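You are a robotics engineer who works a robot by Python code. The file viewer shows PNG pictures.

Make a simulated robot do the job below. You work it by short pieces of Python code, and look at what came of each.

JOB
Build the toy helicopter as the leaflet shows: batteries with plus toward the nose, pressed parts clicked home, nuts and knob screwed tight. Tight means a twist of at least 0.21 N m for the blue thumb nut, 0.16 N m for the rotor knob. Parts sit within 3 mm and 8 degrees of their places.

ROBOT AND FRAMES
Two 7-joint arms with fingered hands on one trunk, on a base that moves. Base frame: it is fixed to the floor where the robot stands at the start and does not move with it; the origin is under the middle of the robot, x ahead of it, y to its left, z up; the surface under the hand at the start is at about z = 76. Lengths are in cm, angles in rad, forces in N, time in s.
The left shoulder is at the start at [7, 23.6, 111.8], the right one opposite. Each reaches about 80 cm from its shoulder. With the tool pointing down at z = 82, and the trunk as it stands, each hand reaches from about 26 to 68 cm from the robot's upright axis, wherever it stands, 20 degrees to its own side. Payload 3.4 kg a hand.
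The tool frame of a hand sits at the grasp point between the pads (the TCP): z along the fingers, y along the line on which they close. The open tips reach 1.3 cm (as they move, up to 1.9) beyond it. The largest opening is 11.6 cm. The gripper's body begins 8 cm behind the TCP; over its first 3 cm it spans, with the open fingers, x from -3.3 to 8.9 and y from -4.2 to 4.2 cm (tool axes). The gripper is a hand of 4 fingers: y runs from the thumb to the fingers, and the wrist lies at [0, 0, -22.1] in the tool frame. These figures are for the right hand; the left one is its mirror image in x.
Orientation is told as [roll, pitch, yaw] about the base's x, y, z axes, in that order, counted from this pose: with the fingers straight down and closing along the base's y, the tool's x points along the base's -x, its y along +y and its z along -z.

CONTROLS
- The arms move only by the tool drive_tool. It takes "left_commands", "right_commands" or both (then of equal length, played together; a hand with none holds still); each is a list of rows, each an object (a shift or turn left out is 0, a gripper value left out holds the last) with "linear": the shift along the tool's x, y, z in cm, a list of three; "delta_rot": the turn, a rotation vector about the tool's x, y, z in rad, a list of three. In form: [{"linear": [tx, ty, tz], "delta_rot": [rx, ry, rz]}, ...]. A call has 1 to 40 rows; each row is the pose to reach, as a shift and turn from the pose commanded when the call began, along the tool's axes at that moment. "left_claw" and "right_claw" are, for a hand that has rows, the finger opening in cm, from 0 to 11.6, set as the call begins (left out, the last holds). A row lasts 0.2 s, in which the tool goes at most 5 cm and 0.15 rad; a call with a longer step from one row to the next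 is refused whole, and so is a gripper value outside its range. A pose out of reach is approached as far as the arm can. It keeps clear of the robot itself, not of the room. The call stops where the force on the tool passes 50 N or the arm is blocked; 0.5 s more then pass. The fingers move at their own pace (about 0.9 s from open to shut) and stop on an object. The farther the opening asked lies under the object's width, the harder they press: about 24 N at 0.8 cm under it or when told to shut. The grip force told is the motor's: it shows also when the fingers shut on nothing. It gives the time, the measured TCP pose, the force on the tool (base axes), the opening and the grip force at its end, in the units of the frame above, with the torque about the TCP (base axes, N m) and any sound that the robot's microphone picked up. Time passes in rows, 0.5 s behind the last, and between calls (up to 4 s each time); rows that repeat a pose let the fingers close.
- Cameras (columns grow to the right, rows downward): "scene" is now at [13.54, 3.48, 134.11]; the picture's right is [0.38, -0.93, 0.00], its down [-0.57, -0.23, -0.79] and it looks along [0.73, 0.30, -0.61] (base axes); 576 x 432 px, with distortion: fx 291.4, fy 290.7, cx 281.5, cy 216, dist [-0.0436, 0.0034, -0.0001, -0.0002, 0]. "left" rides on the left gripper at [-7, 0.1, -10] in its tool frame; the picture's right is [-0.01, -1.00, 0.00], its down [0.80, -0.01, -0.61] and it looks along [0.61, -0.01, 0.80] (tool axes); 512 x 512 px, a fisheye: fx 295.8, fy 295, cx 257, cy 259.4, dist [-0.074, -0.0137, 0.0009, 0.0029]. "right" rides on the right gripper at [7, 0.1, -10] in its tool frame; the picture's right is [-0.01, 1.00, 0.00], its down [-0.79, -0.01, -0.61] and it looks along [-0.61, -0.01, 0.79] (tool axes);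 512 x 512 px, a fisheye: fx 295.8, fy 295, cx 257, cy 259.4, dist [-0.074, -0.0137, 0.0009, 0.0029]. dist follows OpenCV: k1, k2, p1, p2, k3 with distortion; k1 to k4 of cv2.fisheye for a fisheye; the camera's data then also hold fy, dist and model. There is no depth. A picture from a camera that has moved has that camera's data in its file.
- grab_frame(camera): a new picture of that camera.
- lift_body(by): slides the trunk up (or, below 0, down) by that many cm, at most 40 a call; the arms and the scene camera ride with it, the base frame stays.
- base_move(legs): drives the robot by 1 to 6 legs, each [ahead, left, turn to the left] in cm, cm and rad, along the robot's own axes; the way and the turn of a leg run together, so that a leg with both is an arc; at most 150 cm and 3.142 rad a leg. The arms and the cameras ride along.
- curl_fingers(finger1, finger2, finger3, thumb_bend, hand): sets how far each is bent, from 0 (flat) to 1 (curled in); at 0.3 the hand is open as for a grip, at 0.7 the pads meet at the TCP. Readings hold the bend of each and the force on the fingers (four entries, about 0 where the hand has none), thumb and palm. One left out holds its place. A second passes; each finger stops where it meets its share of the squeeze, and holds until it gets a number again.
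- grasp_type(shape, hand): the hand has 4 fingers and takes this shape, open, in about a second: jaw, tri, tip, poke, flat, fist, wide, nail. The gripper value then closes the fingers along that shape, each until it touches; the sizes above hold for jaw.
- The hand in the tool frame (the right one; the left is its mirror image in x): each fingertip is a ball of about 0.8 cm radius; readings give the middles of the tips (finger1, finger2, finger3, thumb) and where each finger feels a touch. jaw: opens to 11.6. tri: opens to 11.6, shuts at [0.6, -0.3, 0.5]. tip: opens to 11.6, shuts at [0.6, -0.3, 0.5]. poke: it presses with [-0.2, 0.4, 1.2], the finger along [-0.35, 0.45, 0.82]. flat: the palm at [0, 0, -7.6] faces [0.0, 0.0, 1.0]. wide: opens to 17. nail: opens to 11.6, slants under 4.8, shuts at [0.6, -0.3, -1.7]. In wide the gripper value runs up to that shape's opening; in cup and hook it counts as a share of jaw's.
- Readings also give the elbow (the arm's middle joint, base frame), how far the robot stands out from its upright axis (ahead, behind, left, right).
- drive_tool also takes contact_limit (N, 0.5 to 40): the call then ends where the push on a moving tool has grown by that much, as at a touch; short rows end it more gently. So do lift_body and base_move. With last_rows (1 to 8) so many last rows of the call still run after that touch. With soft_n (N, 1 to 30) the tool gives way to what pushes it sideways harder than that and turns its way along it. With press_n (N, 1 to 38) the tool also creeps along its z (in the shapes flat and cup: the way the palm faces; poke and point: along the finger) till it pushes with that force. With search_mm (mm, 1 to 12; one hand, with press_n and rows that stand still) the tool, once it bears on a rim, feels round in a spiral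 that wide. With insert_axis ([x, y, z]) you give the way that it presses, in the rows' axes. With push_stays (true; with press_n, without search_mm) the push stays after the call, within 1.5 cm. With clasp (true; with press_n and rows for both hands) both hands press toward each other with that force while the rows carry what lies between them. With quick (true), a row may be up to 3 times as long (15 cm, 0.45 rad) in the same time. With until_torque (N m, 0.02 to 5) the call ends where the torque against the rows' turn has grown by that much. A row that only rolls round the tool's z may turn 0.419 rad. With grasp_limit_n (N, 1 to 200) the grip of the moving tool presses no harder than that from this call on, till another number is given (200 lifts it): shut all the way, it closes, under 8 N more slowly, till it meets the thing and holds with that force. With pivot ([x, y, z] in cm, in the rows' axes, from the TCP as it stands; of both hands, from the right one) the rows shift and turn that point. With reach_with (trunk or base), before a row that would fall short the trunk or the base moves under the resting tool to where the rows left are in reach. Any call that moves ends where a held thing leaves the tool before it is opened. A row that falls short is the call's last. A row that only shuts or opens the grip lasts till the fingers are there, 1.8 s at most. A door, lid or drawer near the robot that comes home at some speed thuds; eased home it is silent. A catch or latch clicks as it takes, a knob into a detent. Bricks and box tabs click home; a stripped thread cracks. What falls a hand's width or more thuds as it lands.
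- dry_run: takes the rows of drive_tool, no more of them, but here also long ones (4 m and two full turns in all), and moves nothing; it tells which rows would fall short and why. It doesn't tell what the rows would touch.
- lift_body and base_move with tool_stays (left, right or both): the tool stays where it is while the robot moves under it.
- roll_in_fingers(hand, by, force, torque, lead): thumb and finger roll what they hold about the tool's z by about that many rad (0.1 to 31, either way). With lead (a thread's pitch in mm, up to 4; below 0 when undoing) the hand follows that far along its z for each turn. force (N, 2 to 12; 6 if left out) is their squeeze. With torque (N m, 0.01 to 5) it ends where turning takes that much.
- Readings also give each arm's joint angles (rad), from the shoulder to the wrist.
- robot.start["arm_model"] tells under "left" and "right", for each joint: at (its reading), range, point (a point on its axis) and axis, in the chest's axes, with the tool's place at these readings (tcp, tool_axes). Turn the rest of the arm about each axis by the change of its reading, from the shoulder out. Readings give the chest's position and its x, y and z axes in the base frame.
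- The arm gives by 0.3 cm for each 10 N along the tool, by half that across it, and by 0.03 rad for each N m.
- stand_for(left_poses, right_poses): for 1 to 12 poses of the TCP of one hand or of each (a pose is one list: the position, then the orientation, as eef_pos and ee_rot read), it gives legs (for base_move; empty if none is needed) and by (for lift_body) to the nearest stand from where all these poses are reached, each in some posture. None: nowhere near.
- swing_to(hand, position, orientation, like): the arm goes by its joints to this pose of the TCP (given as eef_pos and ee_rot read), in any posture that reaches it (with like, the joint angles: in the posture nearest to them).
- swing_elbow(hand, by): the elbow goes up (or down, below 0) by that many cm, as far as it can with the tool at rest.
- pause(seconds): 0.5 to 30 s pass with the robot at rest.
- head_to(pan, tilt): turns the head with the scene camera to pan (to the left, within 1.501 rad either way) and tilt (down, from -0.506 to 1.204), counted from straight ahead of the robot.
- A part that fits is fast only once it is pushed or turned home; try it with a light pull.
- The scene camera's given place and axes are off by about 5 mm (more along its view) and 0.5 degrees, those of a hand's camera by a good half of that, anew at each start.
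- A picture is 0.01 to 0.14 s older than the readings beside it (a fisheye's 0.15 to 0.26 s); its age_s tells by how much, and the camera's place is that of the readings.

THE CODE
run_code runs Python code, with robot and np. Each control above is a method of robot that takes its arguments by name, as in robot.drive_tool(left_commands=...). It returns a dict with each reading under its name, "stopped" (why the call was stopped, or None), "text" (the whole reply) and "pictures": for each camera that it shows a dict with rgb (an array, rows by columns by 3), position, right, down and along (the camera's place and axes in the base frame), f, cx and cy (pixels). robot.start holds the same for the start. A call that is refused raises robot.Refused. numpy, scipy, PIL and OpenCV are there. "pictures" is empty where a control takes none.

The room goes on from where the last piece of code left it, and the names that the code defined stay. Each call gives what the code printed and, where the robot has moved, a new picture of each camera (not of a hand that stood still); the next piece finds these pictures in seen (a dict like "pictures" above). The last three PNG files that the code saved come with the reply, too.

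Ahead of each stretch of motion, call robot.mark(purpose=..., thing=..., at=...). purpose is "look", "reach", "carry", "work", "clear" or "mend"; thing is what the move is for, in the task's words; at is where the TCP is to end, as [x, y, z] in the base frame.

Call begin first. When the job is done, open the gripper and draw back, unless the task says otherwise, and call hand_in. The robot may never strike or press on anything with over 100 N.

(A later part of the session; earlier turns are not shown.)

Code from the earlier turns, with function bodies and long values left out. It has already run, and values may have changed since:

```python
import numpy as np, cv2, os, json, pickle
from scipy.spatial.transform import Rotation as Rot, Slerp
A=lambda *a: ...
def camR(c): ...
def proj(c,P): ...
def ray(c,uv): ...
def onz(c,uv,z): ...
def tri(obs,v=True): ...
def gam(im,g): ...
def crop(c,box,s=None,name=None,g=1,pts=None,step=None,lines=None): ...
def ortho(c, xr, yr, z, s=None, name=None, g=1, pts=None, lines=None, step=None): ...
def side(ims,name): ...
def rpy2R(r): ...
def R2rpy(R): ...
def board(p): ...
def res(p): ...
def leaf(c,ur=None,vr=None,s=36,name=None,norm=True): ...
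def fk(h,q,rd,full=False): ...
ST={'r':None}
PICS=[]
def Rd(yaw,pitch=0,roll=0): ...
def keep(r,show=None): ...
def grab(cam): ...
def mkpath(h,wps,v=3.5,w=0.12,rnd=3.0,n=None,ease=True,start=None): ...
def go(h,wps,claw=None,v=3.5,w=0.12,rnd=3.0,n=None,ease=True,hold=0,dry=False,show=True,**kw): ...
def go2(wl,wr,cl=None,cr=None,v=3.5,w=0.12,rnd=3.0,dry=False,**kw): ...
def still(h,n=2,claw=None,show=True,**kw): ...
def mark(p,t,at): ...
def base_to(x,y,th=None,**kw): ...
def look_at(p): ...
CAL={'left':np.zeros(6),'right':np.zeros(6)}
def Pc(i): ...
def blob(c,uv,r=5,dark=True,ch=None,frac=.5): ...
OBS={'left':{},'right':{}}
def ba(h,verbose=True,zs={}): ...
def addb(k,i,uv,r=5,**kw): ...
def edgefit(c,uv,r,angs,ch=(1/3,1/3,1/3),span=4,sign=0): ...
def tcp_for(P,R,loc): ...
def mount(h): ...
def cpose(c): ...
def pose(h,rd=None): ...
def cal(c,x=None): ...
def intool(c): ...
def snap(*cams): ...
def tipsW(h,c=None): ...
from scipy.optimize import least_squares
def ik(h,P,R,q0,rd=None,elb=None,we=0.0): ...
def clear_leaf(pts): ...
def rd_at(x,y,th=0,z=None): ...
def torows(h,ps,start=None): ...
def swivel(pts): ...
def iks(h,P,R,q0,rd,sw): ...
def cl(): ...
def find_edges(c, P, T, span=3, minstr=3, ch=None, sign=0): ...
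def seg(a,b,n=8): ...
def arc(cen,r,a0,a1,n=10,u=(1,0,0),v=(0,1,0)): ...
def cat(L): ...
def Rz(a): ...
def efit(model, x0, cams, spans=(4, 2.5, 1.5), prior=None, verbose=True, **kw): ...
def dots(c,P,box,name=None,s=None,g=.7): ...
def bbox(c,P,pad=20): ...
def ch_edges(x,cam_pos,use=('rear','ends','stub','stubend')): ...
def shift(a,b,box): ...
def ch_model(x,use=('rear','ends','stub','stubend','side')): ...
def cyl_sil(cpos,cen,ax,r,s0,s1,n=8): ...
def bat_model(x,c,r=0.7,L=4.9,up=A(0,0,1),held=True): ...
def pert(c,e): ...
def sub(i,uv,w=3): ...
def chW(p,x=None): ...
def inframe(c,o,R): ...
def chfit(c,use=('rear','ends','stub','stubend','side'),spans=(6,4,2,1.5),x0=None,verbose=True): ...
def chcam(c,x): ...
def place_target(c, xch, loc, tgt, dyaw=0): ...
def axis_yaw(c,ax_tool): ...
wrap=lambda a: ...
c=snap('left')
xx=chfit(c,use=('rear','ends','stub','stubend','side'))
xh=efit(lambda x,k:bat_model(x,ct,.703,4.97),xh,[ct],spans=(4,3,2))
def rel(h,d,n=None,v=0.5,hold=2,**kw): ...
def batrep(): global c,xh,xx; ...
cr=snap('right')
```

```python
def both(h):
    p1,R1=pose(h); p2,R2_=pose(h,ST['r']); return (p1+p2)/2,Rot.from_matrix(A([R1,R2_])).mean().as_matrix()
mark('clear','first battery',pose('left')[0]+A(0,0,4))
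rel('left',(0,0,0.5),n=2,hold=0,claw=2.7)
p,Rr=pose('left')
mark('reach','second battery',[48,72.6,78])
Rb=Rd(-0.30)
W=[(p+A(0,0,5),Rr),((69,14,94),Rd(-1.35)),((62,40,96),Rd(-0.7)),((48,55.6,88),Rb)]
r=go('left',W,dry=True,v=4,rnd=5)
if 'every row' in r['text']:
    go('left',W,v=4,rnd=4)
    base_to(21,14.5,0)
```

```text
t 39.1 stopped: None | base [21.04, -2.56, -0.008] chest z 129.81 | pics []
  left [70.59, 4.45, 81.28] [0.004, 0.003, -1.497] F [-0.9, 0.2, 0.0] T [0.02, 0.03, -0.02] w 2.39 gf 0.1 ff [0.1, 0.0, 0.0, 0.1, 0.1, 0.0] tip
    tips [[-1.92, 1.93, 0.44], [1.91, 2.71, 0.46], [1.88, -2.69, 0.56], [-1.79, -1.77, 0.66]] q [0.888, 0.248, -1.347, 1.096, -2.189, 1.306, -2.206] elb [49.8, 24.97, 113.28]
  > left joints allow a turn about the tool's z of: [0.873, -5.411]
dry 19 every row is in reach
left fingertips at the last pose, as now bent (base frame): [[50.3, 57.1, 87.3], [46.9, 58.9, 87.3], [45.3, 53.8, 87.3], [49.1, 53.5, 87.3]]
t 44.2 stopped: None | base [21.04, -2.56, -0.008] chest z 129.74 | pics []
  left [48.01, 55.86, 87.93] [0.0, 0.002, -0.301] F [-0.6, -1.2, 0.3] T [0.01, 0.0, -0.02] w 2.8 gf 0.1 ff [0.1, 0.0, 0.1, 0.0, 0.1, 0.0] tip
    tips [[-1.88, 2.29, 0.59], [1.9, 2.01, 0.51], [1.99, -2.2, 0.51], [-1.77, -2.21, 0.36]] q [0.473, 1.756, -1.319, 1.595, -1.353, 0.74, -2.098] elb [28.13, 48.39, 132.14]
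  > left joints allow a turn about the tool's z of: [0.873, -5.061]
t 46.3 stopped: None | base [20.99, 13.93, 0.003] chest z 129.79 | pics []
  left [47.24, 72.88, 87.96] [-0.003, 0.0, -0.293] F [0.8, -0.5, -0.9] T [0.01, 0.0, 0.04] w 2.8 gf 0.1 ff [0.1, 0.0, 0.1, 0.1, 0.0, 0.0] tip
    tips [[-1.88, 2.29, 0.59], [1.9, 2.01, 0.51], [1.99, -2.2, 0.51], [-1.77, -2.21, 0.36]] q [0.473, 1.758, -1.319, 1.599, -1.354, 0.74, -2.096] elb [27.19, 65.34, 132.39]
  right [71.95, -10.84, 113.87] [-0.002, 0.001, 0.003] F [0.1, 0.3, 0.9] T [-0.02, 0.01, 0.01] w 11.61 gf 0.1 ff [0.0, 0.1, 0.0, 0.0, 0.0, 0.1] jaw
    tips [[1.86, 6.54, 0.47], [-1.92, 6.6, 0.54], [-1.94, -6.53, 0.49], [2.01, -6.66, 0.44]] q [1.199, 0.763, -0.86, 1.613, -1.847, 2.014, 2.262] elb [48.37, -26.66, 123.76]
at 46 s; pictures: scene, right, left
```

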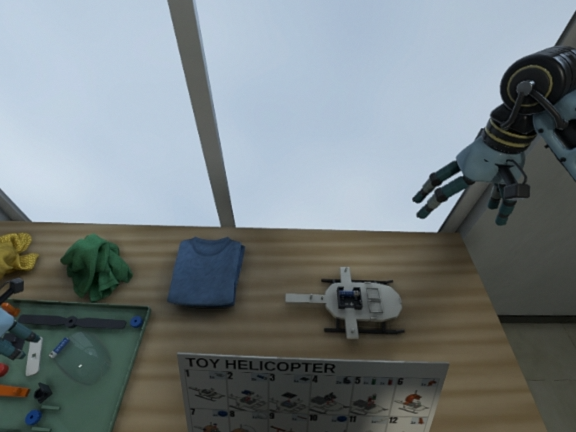

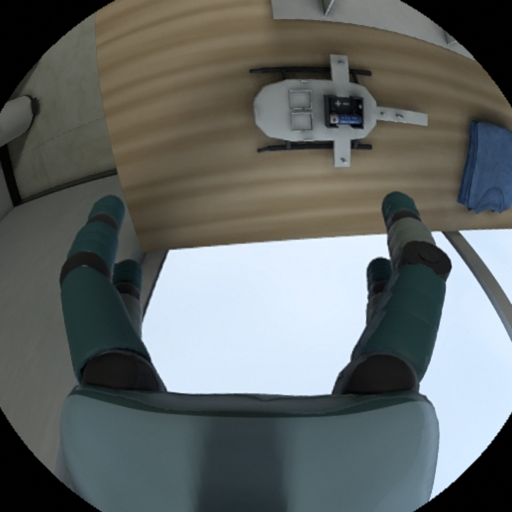

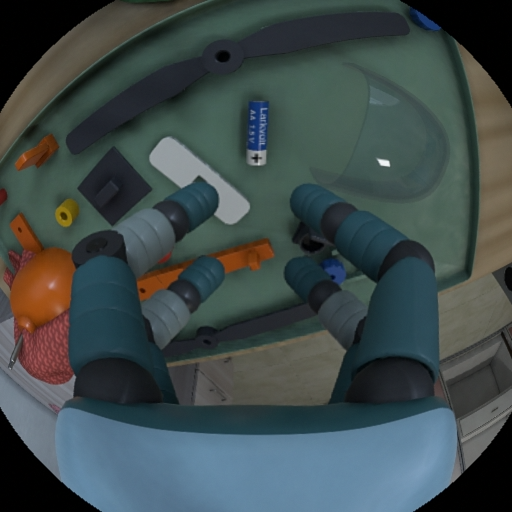

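```python
c=snap('left'); i=c['id']
addb('blade2',i,(223,56),7); addb('blade2',7,(262.6,68.4),4); addb('nutA',7,(330.7,216.8),3.5); addb('nutB',7,(282.4,191.6),3.5); addb('nutA',11,(123,130),12)
print(i,{k:tri([(Pc(j),uv) for j,uv in v.items()]) for k,v in OBS['left'].items() if k in('blade2',)})
e1=onz(c,(259,103),77.1); e2=onz(c,(256.5,163),77.1); print(e1,e2)
xb=efit(lambda x,k:bat_model(A(x[0],x[1],x[3],x[2],0),c,.703,4.97),[*((e1+e2)/2)[:2],np.arctan2(*(e2-e1)[1::-1]),77.1],[c],spans=(4,3,2),prior=[1,1,1,.15])
dots(c,bat_model(A(xb[0],xb[1],xb[3],xb[2],0),c,.703,4.97)[0],(180,70,340,230),'a.png',s=5)
```

```text
pic left 28 pose [47.4   72.809 87.83 ] [-0.003 -0.001 -0.294]
tri [55.945 72.43  77.422] res [[0.3, 0.4], [0.2, -0.3], [0.7, -0.0], [-1.1, -0.8]]
28 {'blade2': array([55.945, 72.43 , 77.422])}
[51.747 71.201 77.1  ] [47.339 72.645 77.1  ]
fit [49.58  71.961  2.823 76.466] sd [0.033 0.014 0.006 0.109] n 39 med 0.15
at 46 s; pictures: a.png
```

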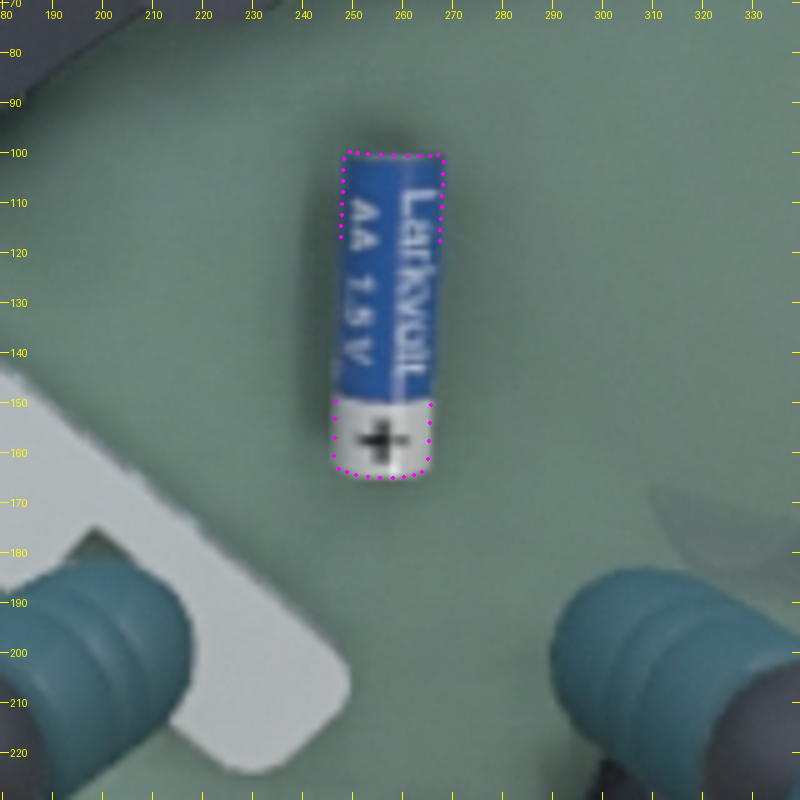

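```python
xb=efit(lambda x,k:bat_model(A(x[0],x[1],77.15,x[2],0),c,.703,x[3]),[*xb[:3],4.85],[c],spans=(3,2))
Rb=Rd(xb[2]-np.pi)
P=tcp_for((xb[0],xb[1],0),Rb,(-2.2,0.0,0)); P[2]=79.6
go('left',[(P,Rb)],v=3,hold=2,claw=2.4)
c=snap('left')
xb2=efit(lambda x,k:bat_model(A(x[0],x[1],77.15,x[2],0),c,.703,x[3]),xb,[c],spans=(6,3,2))
p,Rr=cpose(c); print(Rr.T@(A(xb2[0],xb2[1],p[2])-p), wrap(xb2[2]-np.pi-R2rpy(Rr)[2]))
crop(c,(130,80,380,320),name='a.png',g=.7,pts=tipsW('left'))
```

```text
fit [49.707 71.935  2.825  4.731] sd [0.013 0.012 0.006 0.027] n 34 med 0.15
t 47.7 stopped: None | base [20.99, 13.93, 0.003] chest z 129.81 | pics []
  left [47.39, 72.49, 79.71] [-0.001, -0.001, -0.313] F [-0.4, 0.5, -0.3] T [-0.03, -0.01, 0.03] w 2.31 gf 0.0 ff [0.0, 0.1, 0.0, 0.0, 0.3, 0.0] tip
    tips [[-1.92, 1.94, 0.51], [1.93, 1.98, 0.39], [1.87, -1.98, 0.48], [-1.8, -2.02, 0.46]] q [0.408, 1.515, -1.356, 1.361, -1.368, 0.637, -2.152] elb [30.02, 65.0, 125.88]
  > left_mean force: [0.36, 0.39, -0.52]
  > right_mean force: [-0.22, 0.44, 0.25]
  > left joints allow a turn about the tool's z of: [0.873, -5.061]
pic left 29 pose [47.529 72.475 79.655] [-0.003 -0.001 -0.314]
fit [49.811 71.64   2.823  4.63 ] sd [0.008 0.008 0.004 0.016] n 41 med 0.27
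[-2.428 -0.089  0.004] -0.0044208844504129985
at 48 s; pictures: scene, left, a.png
```

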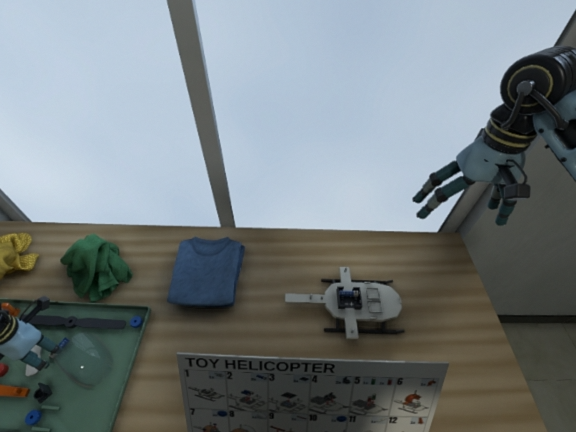

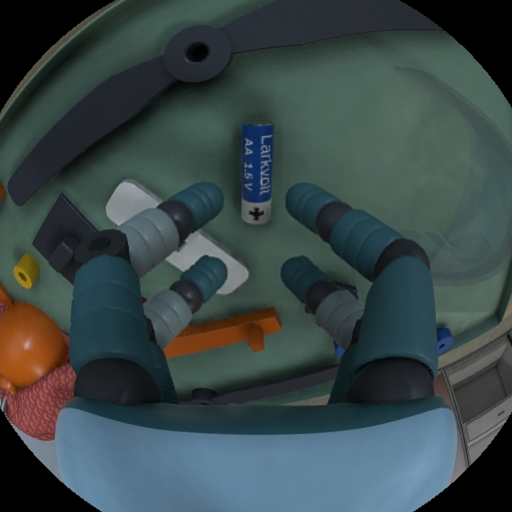

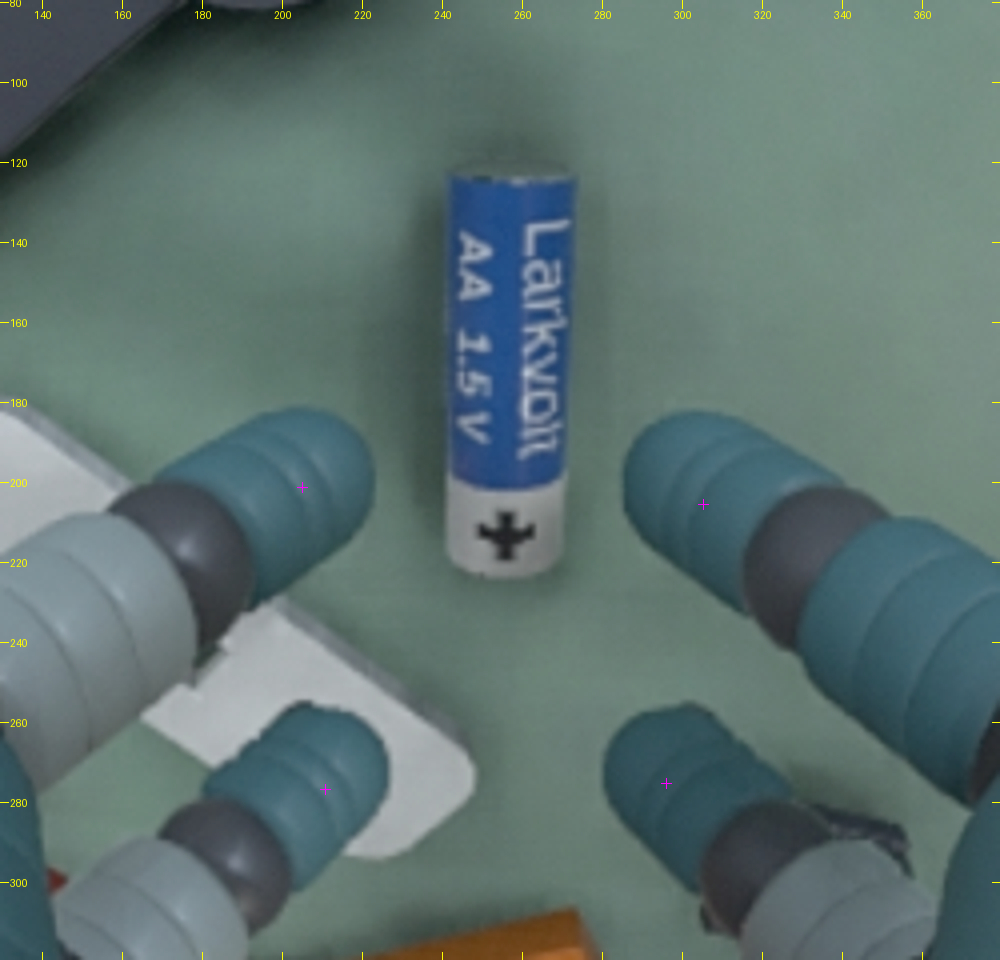

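```python
ims=[]
for i,x0 in ((29,[49.75,71.7,2.82,4.9]),(10,[36.2,58.12,1.88,4.95]),(9,[36.1,58.15,1.87,4.9])):
    c=Pc(i); best=None
    x=efit(lambda x,k:bat_model(A(x[0],x[1],77.15,x[2],0),c,x[4],x[3]),[*x0,.7],[c],spans=(4,3,2))
    ims.append(dots(c,bat_model(A(x[0],x[1],77.15,x[2],0),c,x[4],x[3])[0],(220,110,295,260),s=6))
side(ims,'a.png')
```

```text
fit [49.8   71.644  2.823  4.64   0.683] sd [0.008 0.006 0.004 0.015 0.007] n 39 med 0.16
fit [36.23  58.102  1.884  5.029  0.706] sd [0.009 0.012 0.004 0.025 0.006] n 34 med 0.28
fit [36.154 57.911  1.879  5.253  0.676] sd [0.013 0.013 0.007 0.026 0.009] n 30 med 0.35
at 48 s; pictures: a.png
```

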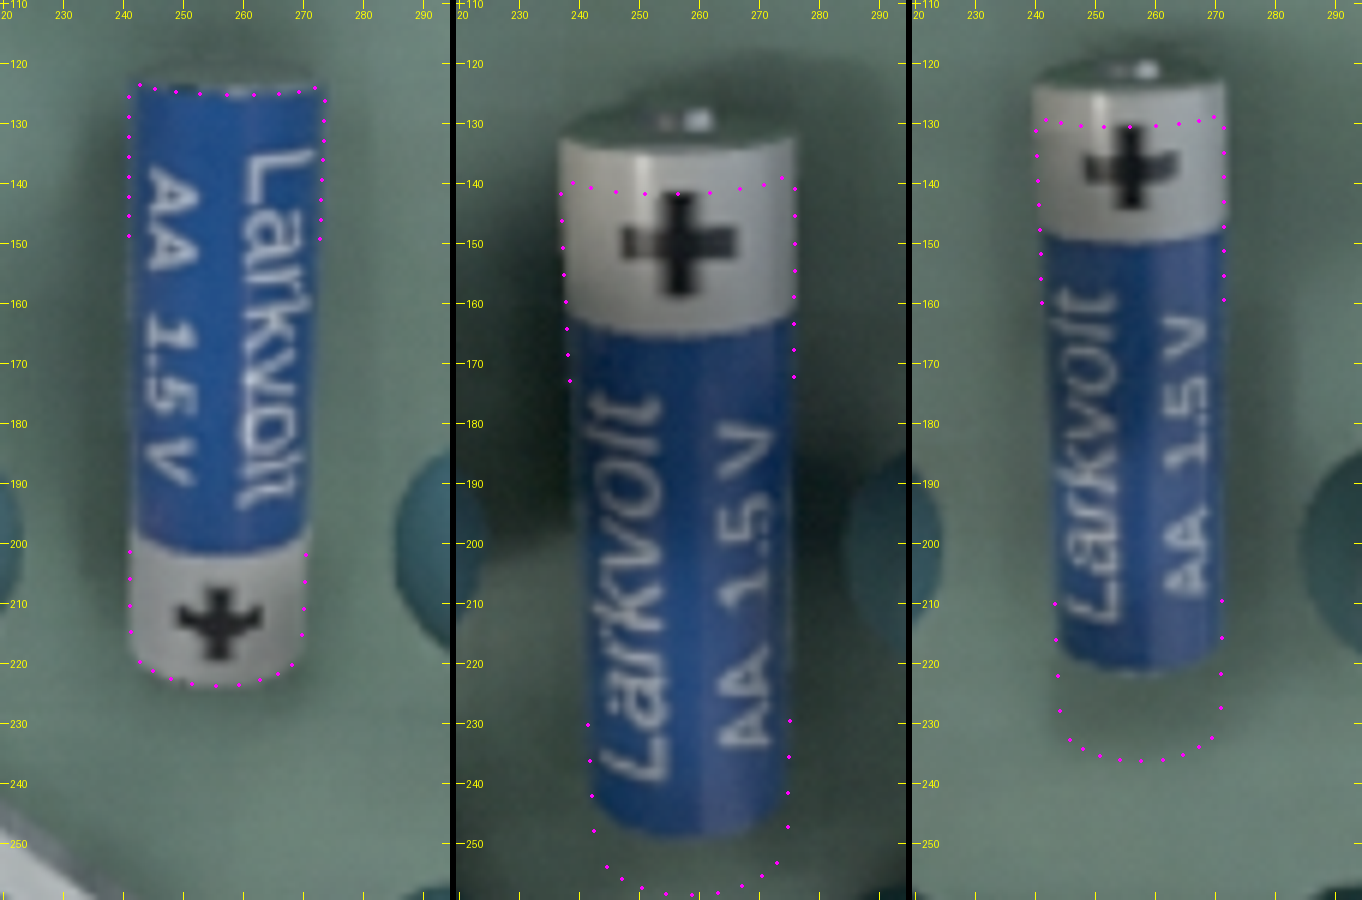

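```python
TIPOBS={'left':[],'right':[]}
def addtips(i,w,guess=None):
    c=PICS[i]; h=c['cam']; ct=intool(c); sg=-1 if h=='left' else 1
    for xs,ys in ((1,1),(1,-1),(-1,1),(-1,-1)):
        P=A(sg*1.9*xs,ys*(w/2+.8),.5); uv=proj(ct,P); rr=0.75/np.linalg.norm(P-ct['position'])*295
        left=uv[0]<256
        if w>8:
            if xs<0: continue
            an=np.arange(-110,10,8) if left else np.arange(170,290,8)
        elif xs>0: an=np.arange(-110,50,8) if left else np.arange(130,290,8)
        else: an=np.arange(-50,50,6) if left else np.arange(130,230,6)
        if xs<0: continue
        q,r_,sd=edgefit(c,uv,rr,an,span=5)
        print(i,P,uv,q,round(r_,1),round(sd,2))
        if sd<.35: TIPOBS[h].append((i,P,q))
for i,w in ((2,11.6),(7,11.6),(8,3.6),(9,2.4),(28,2.7),(29,2.4)): addtips(i,w)
addb('blade2',29,(198,52),12)
STALE={6:.15,8:.2,9:.2,12:.2,14:.2,18:.2,28:.15}
def ba(h,verbose=1):
    ob={k:v for k,v in OBS[h].items() if len(v)>=2}; names=list(ob)
    P0=[tri([(Pc(i),uv) for i,uv in ob[k].items()],False) for k in names]
    ids=sorted({i for k in names for i in ob[k]}); n=len(names)
    def f(x):
        E=x[6+3*n:].reshape(-1,6)
        cs={i:pert(cal(PICS[i],x[:6]),E[j]) for j,i in enumerate(ids)}; r=[x[:3]/0.3,x[3:6]/0.006]
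        for j,i in enumerate(ids): r+= [E[j,:3]/STALE.get(i,.07),E[j,3:]/.002]
        for j,k in enumerate(names):
            for i,uv in ob[k].items(): r.append((proj(cs[i],x[6+3*j:9+3*j])-A(uv))/.4)
        for i,P,q in TIPOBS[h]:
            c=cal(PICS[i],x[:6]); p,Rr=cpose(c); r.append((proj(c,p+Rr@P)-q)/1.2)
        return np.concatenate(r)
    s=least_squares(f,np.concatenate([CAL[h]]+P0+[np.zeros(6*len(ids))]),loss='soft_l1',x_scale='jac')
    CAL[h]=s.x[:6]; out={k:s.x[6+3*j:9+3*j] for j,k in enumerate(names)}
    if verbose:
        sd=np.sqrt(np.diag(np.linalg.inv(s.jac.T@s.jac)))
        print('cal',s.x[:3],s.x[3:6]*1000,'sd',sd[:3],sd[3:6]*1000,'rms',np.sqrt(np.mean(s.fun**2)))
        for k in names: print(' ',k,out[k])
        if verbose>1: print(dict(zip(ids,s.x[6+3*n:].reshape(-1,6)[:,:3].round(2).tolist()))); print(s.fun[-2*len(TIPOBS[h]):].reshape(-1,2)*1.2)
    return out
del OBS['left']['plusS']
for k in ('nutA','nutB','blade2'): OBS['left'][k].pop(7,None)
o=ba('left',2)
```

```text
2 [-1.9  6.6  0.5] [103.74  206.828] [106.037 203.197] 14.5 0.12
2 [-1.9 -6.6  0.5] [405.014 209.576] [403.567 205.43 ] 15.4 0.31
7 [-1.9  6.6  0.5] [103.73  206.835] [102.509 210.175] 21.9 2.24
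7 [-1.9 -6.6  0.5] [405.008 209.562] [403.767 205.899] 15.5 0.1
8 [-1.9  2.6  0.5] [188.909 202.381] [190.124 200.747] 18.4 0.12
8 [-1.9 -2.6  0.5] [319.689 203.581] [317.939 201.587] 18.9 0.18
9 [-1.9  2.   0.5] [203.591 202.042] [206.022 200.828] 18.9 0.18
9 [-1.9 -2.   0.5] [305.021 202.972] [302.991 201.262] 18.9 0.2
28 [-1.9   2.15  0.5 ] [199.885 202.135] [197.713 199.92 ] 20.8 1.25
28 [-1.9  -2.15  0.5 ] [308.723 203.135] [308.14  201.882] 19.0 0.18
29 [-1.9  2.   0.5] [203.576 202.058] [204.859 199.947] 18.8 0.18
29 [-1.9 -2.   0.5] [305.006 202.985] [303.686 200.983] 19.1 0.24
cal [-0.223 -0.049 -0.154] [-9.179  1.796  2.74 ] sd [0.058 0.056 0.054] [3.985 4.068 3.547] rms 0.43455688001689463
  nutA [30.422 59.892 77.665]
  nutB [35.077 68.765 77.62 ]
  blade2 [56.011 72.275 77.492]
  boomhole [38.118 87.536 77.051]
  stab [46.95  77.27  76.399]
{2: [-0.02, 0.01, -0.0], 6: [-0.05, -0.14, 0.02], 8: [-0.01, -0.02, -0.09], 9: [-0.01, 0.03, -0.01], 10: [0.04, -0.0, -0.02], 11: [-0.02, -0.02, 0.01], 28: [0.0, -0.16, -0.01], 29: [0.01, 0.09, 0.01]}
[[ 0.014  2.25 ]
 [-0.232  1.296]
 [-0.438  0.814]
 [-0.03  -0.207]
 [ 0.841 -0.501]
 [-1.486 -0.702]
 [ 1.324 -0.715]
 [-0.176 -1.189]
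 [-0.337  0.195]
 [ 0.614 -0.422]]
at 48 s; pictures: none, as the robot has not moved
```

```python
for i,x0 in ((10,[36.1,58.2,1.87,4.85]),(29,[49.75,71.7,2.82,4.8]),(28,[49.7,71.9,2.82,4.8])):
    c=Pc(i); x=efit(lambda x,k:bat_model(A(x[0],x[1],77.0,x[2],0),c,x[4],x[3]),[*x0,.7],[c],spans=(3,2))
    if i==29: xb2=x; p,Rr=cpose(c); off=Rr.T@(A(x[0],x[1],p[2])-p); print(off)
    if i==10: dots(c,bat_model(A(x[0],x[1],77.0,x[2],0),c,x[4],x[3])[0],(220,110,295,260),'a.png',s=4)
```

```text
fit [36.105 58.259  1.877  4.98   0.657] sd [0.009 0.011 0.004 0.022 0.007] n 34 med 0.22
fit [49.683 71.683  2.818  4.772  0.707] sd [0.008 0.006 0.003 0.016 0.006] n 40 med 0.15
[-2.293 -0.088  0.003]
fit [49.652 71.956  2.818  4.816  0.702] sd [0.014 0.011 0.005 0.027 0.011] n 34 med 0.17
at 48 s; pictures: a.png
```

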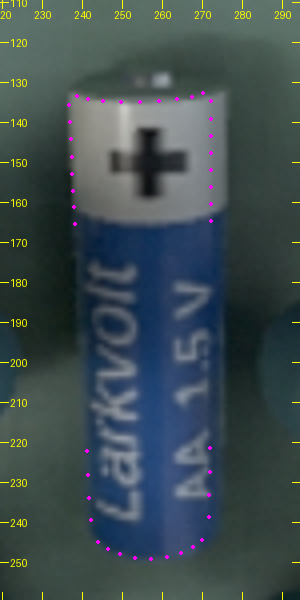

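```python
p,Rr=pose('left'); d=Rr@A(-0.08,-0.09,0); d[2]=77.1-p[2]
rel('left',d,v=0.5,contact_limit=2.5,hold=1)
snap('left')
rel('left',(0,0,0.08),n=1,hold=4,claw=0.0,grasp_limit_n=10)
c=snap('left'); crop(c,(130,80,380,320),name='a.png',g=.7,pts=tipsW('left'))
```

```text
t 49.3 stopped: stopped in row 6 (left hand): the force on the tool changed by as much as was asked; the commanded pose now lies on the row's line, as far along as the tool got | base [20.99, 13.93, 0.003] chest z 129.81 | pics []
  left [47.45, 72.55, 78.26] [0.001, -0.001, -0.313] F [-0.7, 0.8, 1.0] T [0.06, 0.04, -0.02] w 2.28 gf 0.2 ff [0.0, 2.0, 0.0, 0.0, 0.0, 0.0] tip
    tips [[-1.92, 1.94, 0.51], [1.93, 1.98, 0.39], [1.87, -1.98, 0.48], [-1.8, -2.02, 0.46]] q [0.398, 1.464, -1.356, 1.307, -1.37, 0.625, -2.164] elb [30.84, 64.52, 124.93]
  > left_touch: [-, [2.26, 2.09, 1.44], -, -]
  > left joints allow a turn about the tool's z of: [0.698, -5.061]
  > stopped in row 6 (left hand): the force on the tool changed by as much as was asked; the commanded pose now lies on the row's line, as far along as the tool got
pic left 30 pose [47.545 72.468 78.339] [-0.001  0.001 -0.315]
t 51.1 stopped: None | base [20.99, 13.93, 0.003] chest z 129.81 | pics []
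  left [47.53, 72.58, 78.28] [-0.001, -0.002, -0.313] F [-0.1, 0.1, 0.7] T [-0.01, -0.02, -0.02] w 0.29 gf 4.9 ff [4.3, 0.0, 0.0, 0.1, 4.0, 0.1] tip
    tips [[-1.82, 1.14, 0.49], [1.89, 0.51, 0.39], [1.85, -0.72, 0.41], [-1.84, -0.99, 0.47]] q [0.398, 1.468, -1.356, 1.307, -1.365, 0.625, -2.168] elb [30.84, 64.52, 124.93]
  > left_mean force: [0.01, 0.28, 0.72]
  > left_touch: [[-1.91, 0.56, 0.86], -, -, [-1.84, -0.5, 0.74]]
  > right_mean force: [0.17, 0.07, 0.15]
  > left joints allow a turn about the tool's z of: [0.698, -5.061]
pic left 31 pose [47.603 72.41  78.392] [-0.002 -0.    -0.314]
at 51 s; pictures: scene, left, a.png
```

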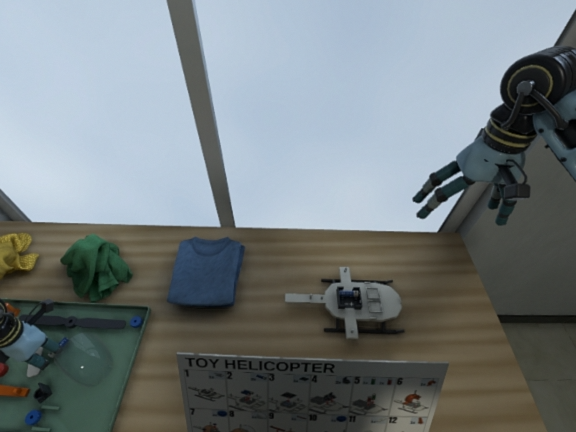

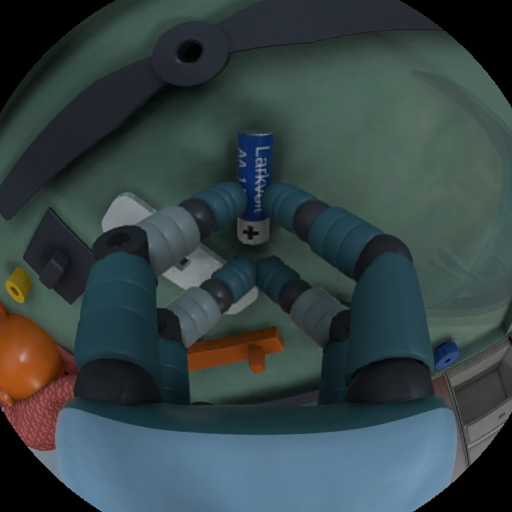

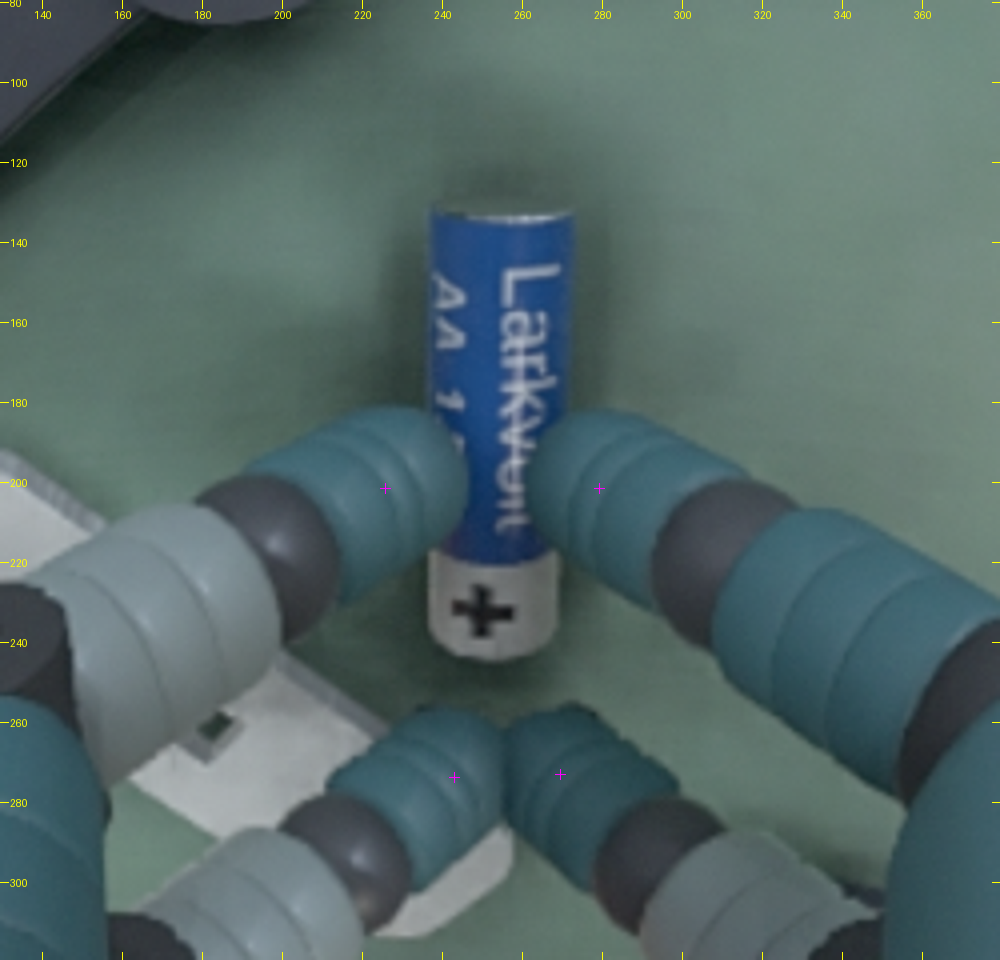

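```python
c=Pc(31); p,Rr=cpose(c)
pts=[p+Rr@A(x,y,0) for x,y in ((1.9,.8),(1.9,1.6),(1.9,2.0),(-1.9,1.6),(-1.9,-1.6))]
side([ortho(Pc(29),(42,54),(68,81),76.8,s=55,pts=pts,g=.8),ortho(Pc(31),(42,54),(68,81),76.8,s=55,pts=pts,g=.8)],'a.png')
```

```text
at 51 s; pictures: a.png
```

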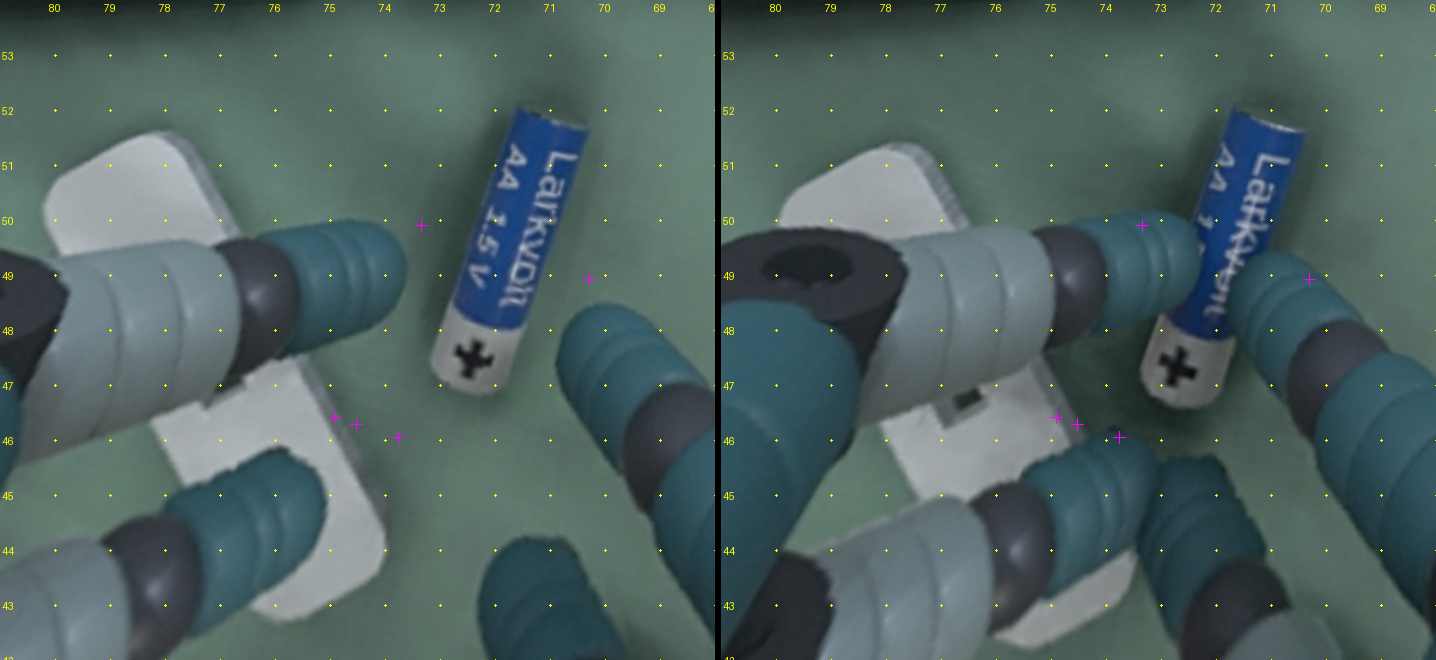

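```python
mark('mend','second battery',[47.5,72.5,77.6])
keep(robot.curl_fingers(hand='left',finger1=0.635,thumb_bend=0.635),'left')
rel('left',(0,0,-1.1),v=0.3,contact_limit=2.5,hold=1)
c=snap('left'); crop(c,(130,80,380,320),name='a.png',g=.7,pts=tipsW('left'))
```

```text
t 52.2 stopped: None | base [20.99, 13.93, 0.003] chest z 129.81 | pics []
  left [47.53, 72.58, 78.26] [-0.001, -0.001, -0.313] F [0.0, 0.6, -0.4] T [-0.05, -0.01, 0.03] w 2.06 gf 0.2 ff [0.0, 0.1, 0.0, 0.0, 0.0, 0.0] fingers
    tips [[-1.92, 1.8, 0.48], [1.89, 0.51, 0.39], [1.85, -0.72, 0.41], [-1.78, -1.82, 0.34]] q [0.398, 1.466, -1.356, 1.307, -1.365, 0.625, -2.168] elb [30.84, 64.52, 124.93]
  > left_mean force: [0.12, 0.12, 0.62]
  > right_mean force: [-0.43, 0.1, -0.02]
t 53.6 stopped: stopped in row 4 (left hand): the force on the tool changed by as much as was asked; the commanded pose now lies on the row's line, as far along as the tool got | base [20.99, 13.93, 0.003] chest z 129.81 | pics []
  left [47.43, 72.49, 77.69] [-0.001, -0.002, -0.313] F [0.3, -0.4, -0.5] T [-0.03, 0.0, -0.02] w 2.13 gf 0.1 ff [0.0, 0.0, 0.0, 0.1, 0.0, 0.0] fingers
    tips [[-1.92, 1.8, 0.48], [1.89, 0.51, 0.39], [1.85, -0.72, 0.41], [-1.78, -1.82, 0.34]] q [0.393, 1.45, -1.356, 1.288, -1.36, 0.618, -2.178] elb [30.58, 64.46, 124.42]
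  > left joints allow a turn about the tool's z of: [0.698, -5.061]
  > stopped in row 4 (left hand): the force on the tool changed by as much as was asked; the commanded pose now lies on the row's line, as far along as the tool got
pic left 33 pose [47.519 72.452 77.757] [-0.    -0.002 -0.315]
at 54 s; pictures: scene, left, a.png
```

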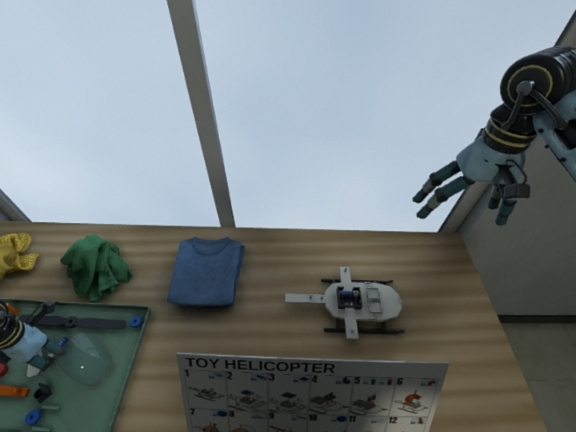

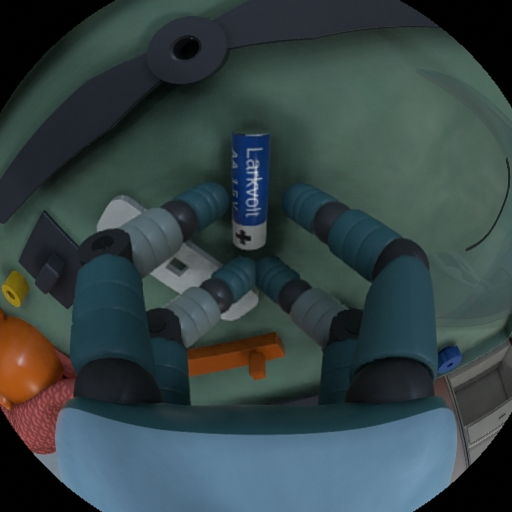

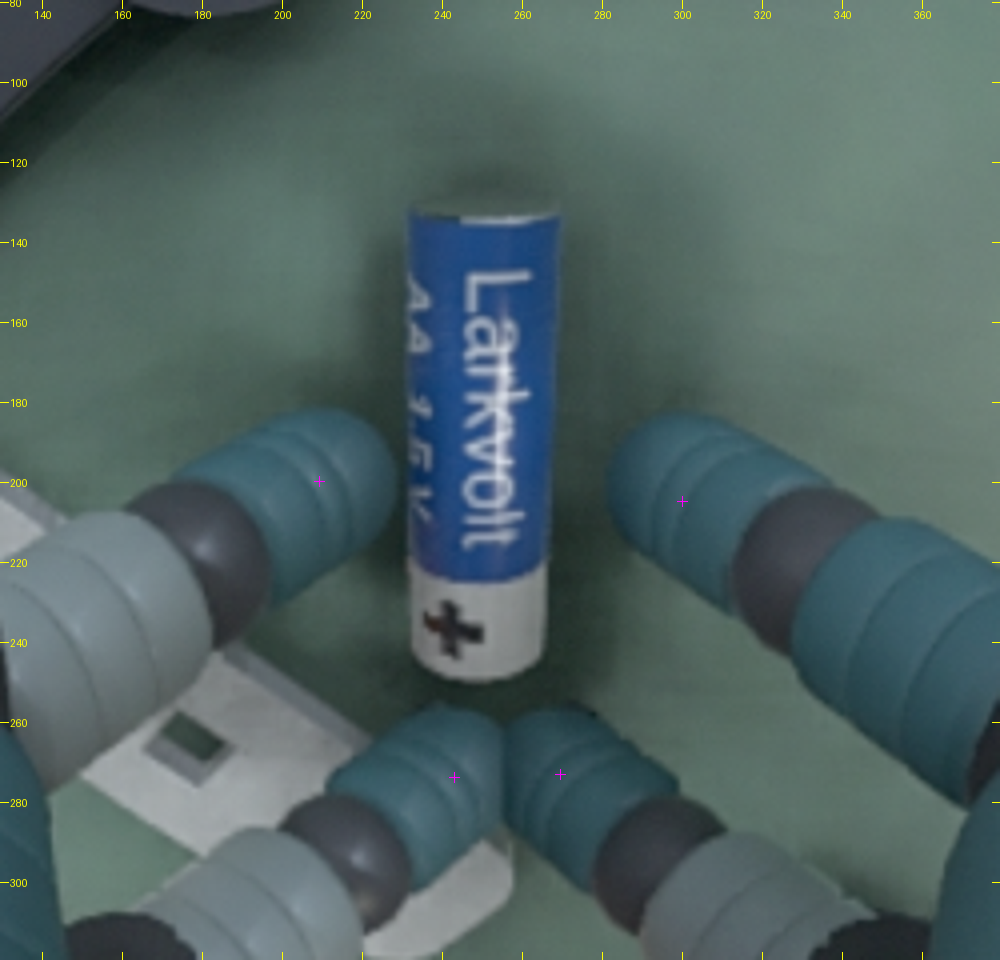

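```python
mark('reach','second battery',[47.5,72.5,77.7])
rel('left',(0,0,0.04),n=1,hold=3,claw=0.0,grasp_limit_n=14)
mark('carry','second battery',[69,0,82])
rel('left',(0,0,3),n=4,hold=0)
c=snap('left'); ct=intool(c)
xh=efit(lambda x,k:bat_model(x,ct,.71,4.87),[-2.2,0,1.0,np.pi,0],[ct],spans=(7,5,3,2))
dots(ct,bat_model(xh,ct,.71,4.87)[0],(190,110,320,290),'a.png',s=5)
```

```text
t 55.0 stopped: None | base [20.99, 13.93, 0.003] chest z 129.81 | pics []
  left [47.41, 72.54, 77.72] [-0.001, -0.001, -0.313] F [-0.1, -0.2, 0.8] T [0.0, -0.02, -0.01] w 0.59 gf 14.5 ff [11.4, 0.1, 0.0, 0.0, 11.8, 0.1] tip
    tips [[-1.92, 1.09, 0.45], [1.9, 0.51, 0.58], [1.96, -0.51, 0.54], [-1.76, -1.3, 0.39]] q [0.391, 1.45, -1.356, 1.286, -1.356, 0.62, -2.182] elb [30.58, 64.46, 124.42]
  > left_mean force: [-0.01, 0.07, 0.42]
  > left_touch: [[-1.9, 0.58, 0.67], -, -, [-1.88, -0.73, 0.47]]
  > right_mean force: [0.07, -0.11, -0.34]
  > left joints allow a turn about the tool's z of: [0.698, -5.061]
t 56.3 stopped: None | base [20.99, 13.93, 0.003] chest z 129.81 | pics []
  left [47.59, 72.44, 80.77] [0.001, 0.0, -0.315] F [0.5, -0.1, -0.5] T [0.03, 0.01, 0.01] w 0.59 gf 14.0 ff [11.4, 0.0, 0.0, 0.1, 11.9, 0.0] tip
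    tips [[-1.92, 1.09, 0.45], [1.9, 0.51, 0.58], [1.96, -0.51, 0.54], [-1.76, -1.3, 0.39]] q [0.407, 1.546, -1.339, 1.4, -1.379, 0.649, -2.136] elb [29.77, 64.56, 126.79]
  > left_touch: [[-1.8, 0.64, 0.56], -, -, [-1.87, -0.71, 0.45]]
  > left joints allow a turn about the tool's z of: [0.873, -5.061]
pic left 35 pose [47.609 72.514 80.737] [ 0.    -0.002 -0.315]
fit [-2.199 -0.088  1.092  3.158 -0.028] sd [0.04  0.007 0.08  0.004 0.017] n 35 med 0.2
at 56 s; pictures: scene, left, a.png
```

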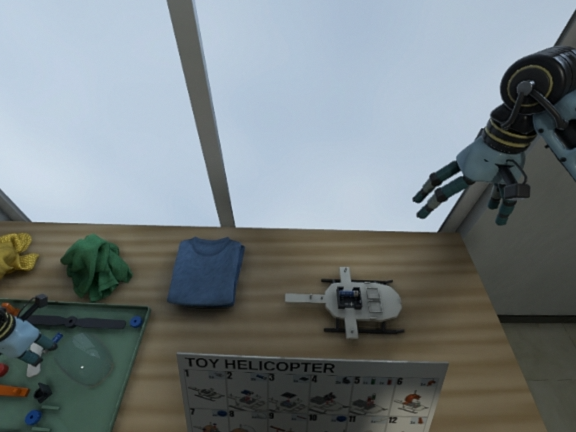

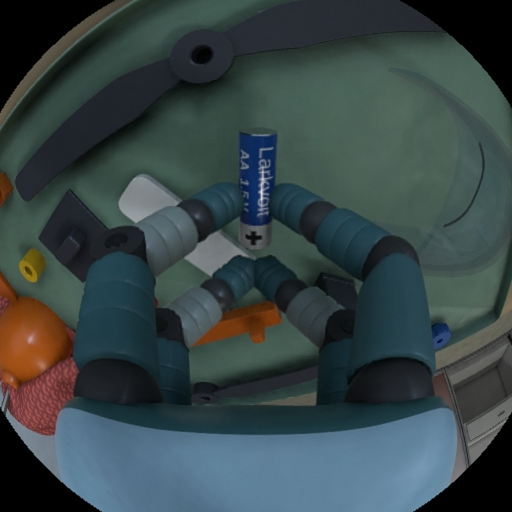

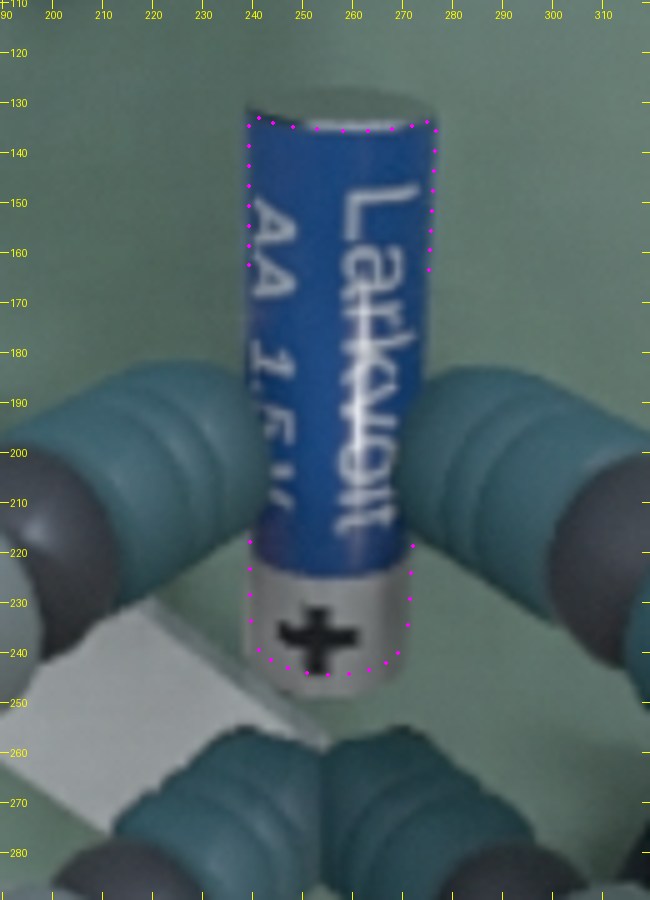

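```python
Rp=Rd(-1.491+np.pi)
T=tcp_for(chW((0,-1.2,0)),Rp,(-2.1,-0.09,0)); T[2]=87.5; print(T)
W=[((48,71,90),Rd(-0.1)),((60,48,95),Rd(0.7)),(T+A(0,16.5,0.5),Rp)]
r=go('left',W,dry=True,v=4,rnd=6)
if 'every row' in r['text']:
    go('left',W,v=4,rnd=6); print(cl())
    base_to(21,-2.5,0); print(cl())
```

```text
[68.781 -0.156 87.5  ]
dry 19 every row is in reach
left fingertips at the last pose, as now bent (base frame): [[67.3, 18.1, 87.5], [68.2, 14.4, 87.3], [69.2, 14.5, 87.3], [69.7, 18.2, 87.5]]
t 61.4 stopped: None | base [20.99, 13.93, 0.003] chest z 129.64 | pics []
  left [68.7, 16.07, 87.89] [0.005, 0.0, 1.65] F [-0.1, -0.9, 0.4] T [0.0, 0.01, 0.0] w 0.56 gf 14.4 ff [10.3, 0.0, 0.0, 0.0, 9.8, 0.0] tip
    tips [[-1.92, 1.09, 0.45], [1.9, 0.51, 0.58], [1.96, -0.51, 0.54], [-1.8, -1.19, 0.37]] q [0.833, 0.159, -1.147, 1.269, -2.339, 1.571, 1.023] elb [48.95, 39.66, 112.13]
  > left_touch: [[-1.89, 0.53, 0.58], -, -, [-1.93, -0.67, 0.6]]
  > left joints allow a turn about the tool's z of: [4.189, -2.269]
11.1
t 63.6 stopped: None | base [20.69, -2.66, -0.002] chest z 129.61 | pics []
  left [68.58, -0.46, 87.67] [0.005, 0.0, 1.648] F [-0.4, -0.1, -0.2] T [0.01, 0.02, 0.04] w 0.56 gf 14.1 ff [10.3, 0.0, 0.0, 0.1, 9.7, 0.0] tip
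    tips [[-1.92, 1.09, 0.45], [1.9, 0.51, 0.58], [1.96, -0.51, 0.54], [-1.8, -1.19, 0.37]] q [0.833, 0.161, -1.147, 1.269, -2.337, 1.571, 1.021] elb [48.86, 22.55, 112.17]
  right [71.74, -27.86, 113.84] [-0.001, 0.002, 0.0] F [0.6, 0.4, -0.3] T [-0.04, 0.02, 0.01] w 11.61 gf 0.1 ff [0.0, 0.1, 0.0, 0.0, 0.0, 0.0] jaw
    tips [[1.86, 6.54, 0.47], [-1.92, 6.6, 0.54], [-1.94, -6.53, 0.49], [2.01, -6.66, 0.44]] q [1.201, 0.764, -0.857, 1.618, -1.843, 2.019, 2.265] elb [48.71, -43.31, 123.66]
  > left_touch: [[-1.83, 0.55, 0.6], -, -, [-1.79, -0.68, 0.66]]
9.3
at 64 s; pictures: scene, right, left
```

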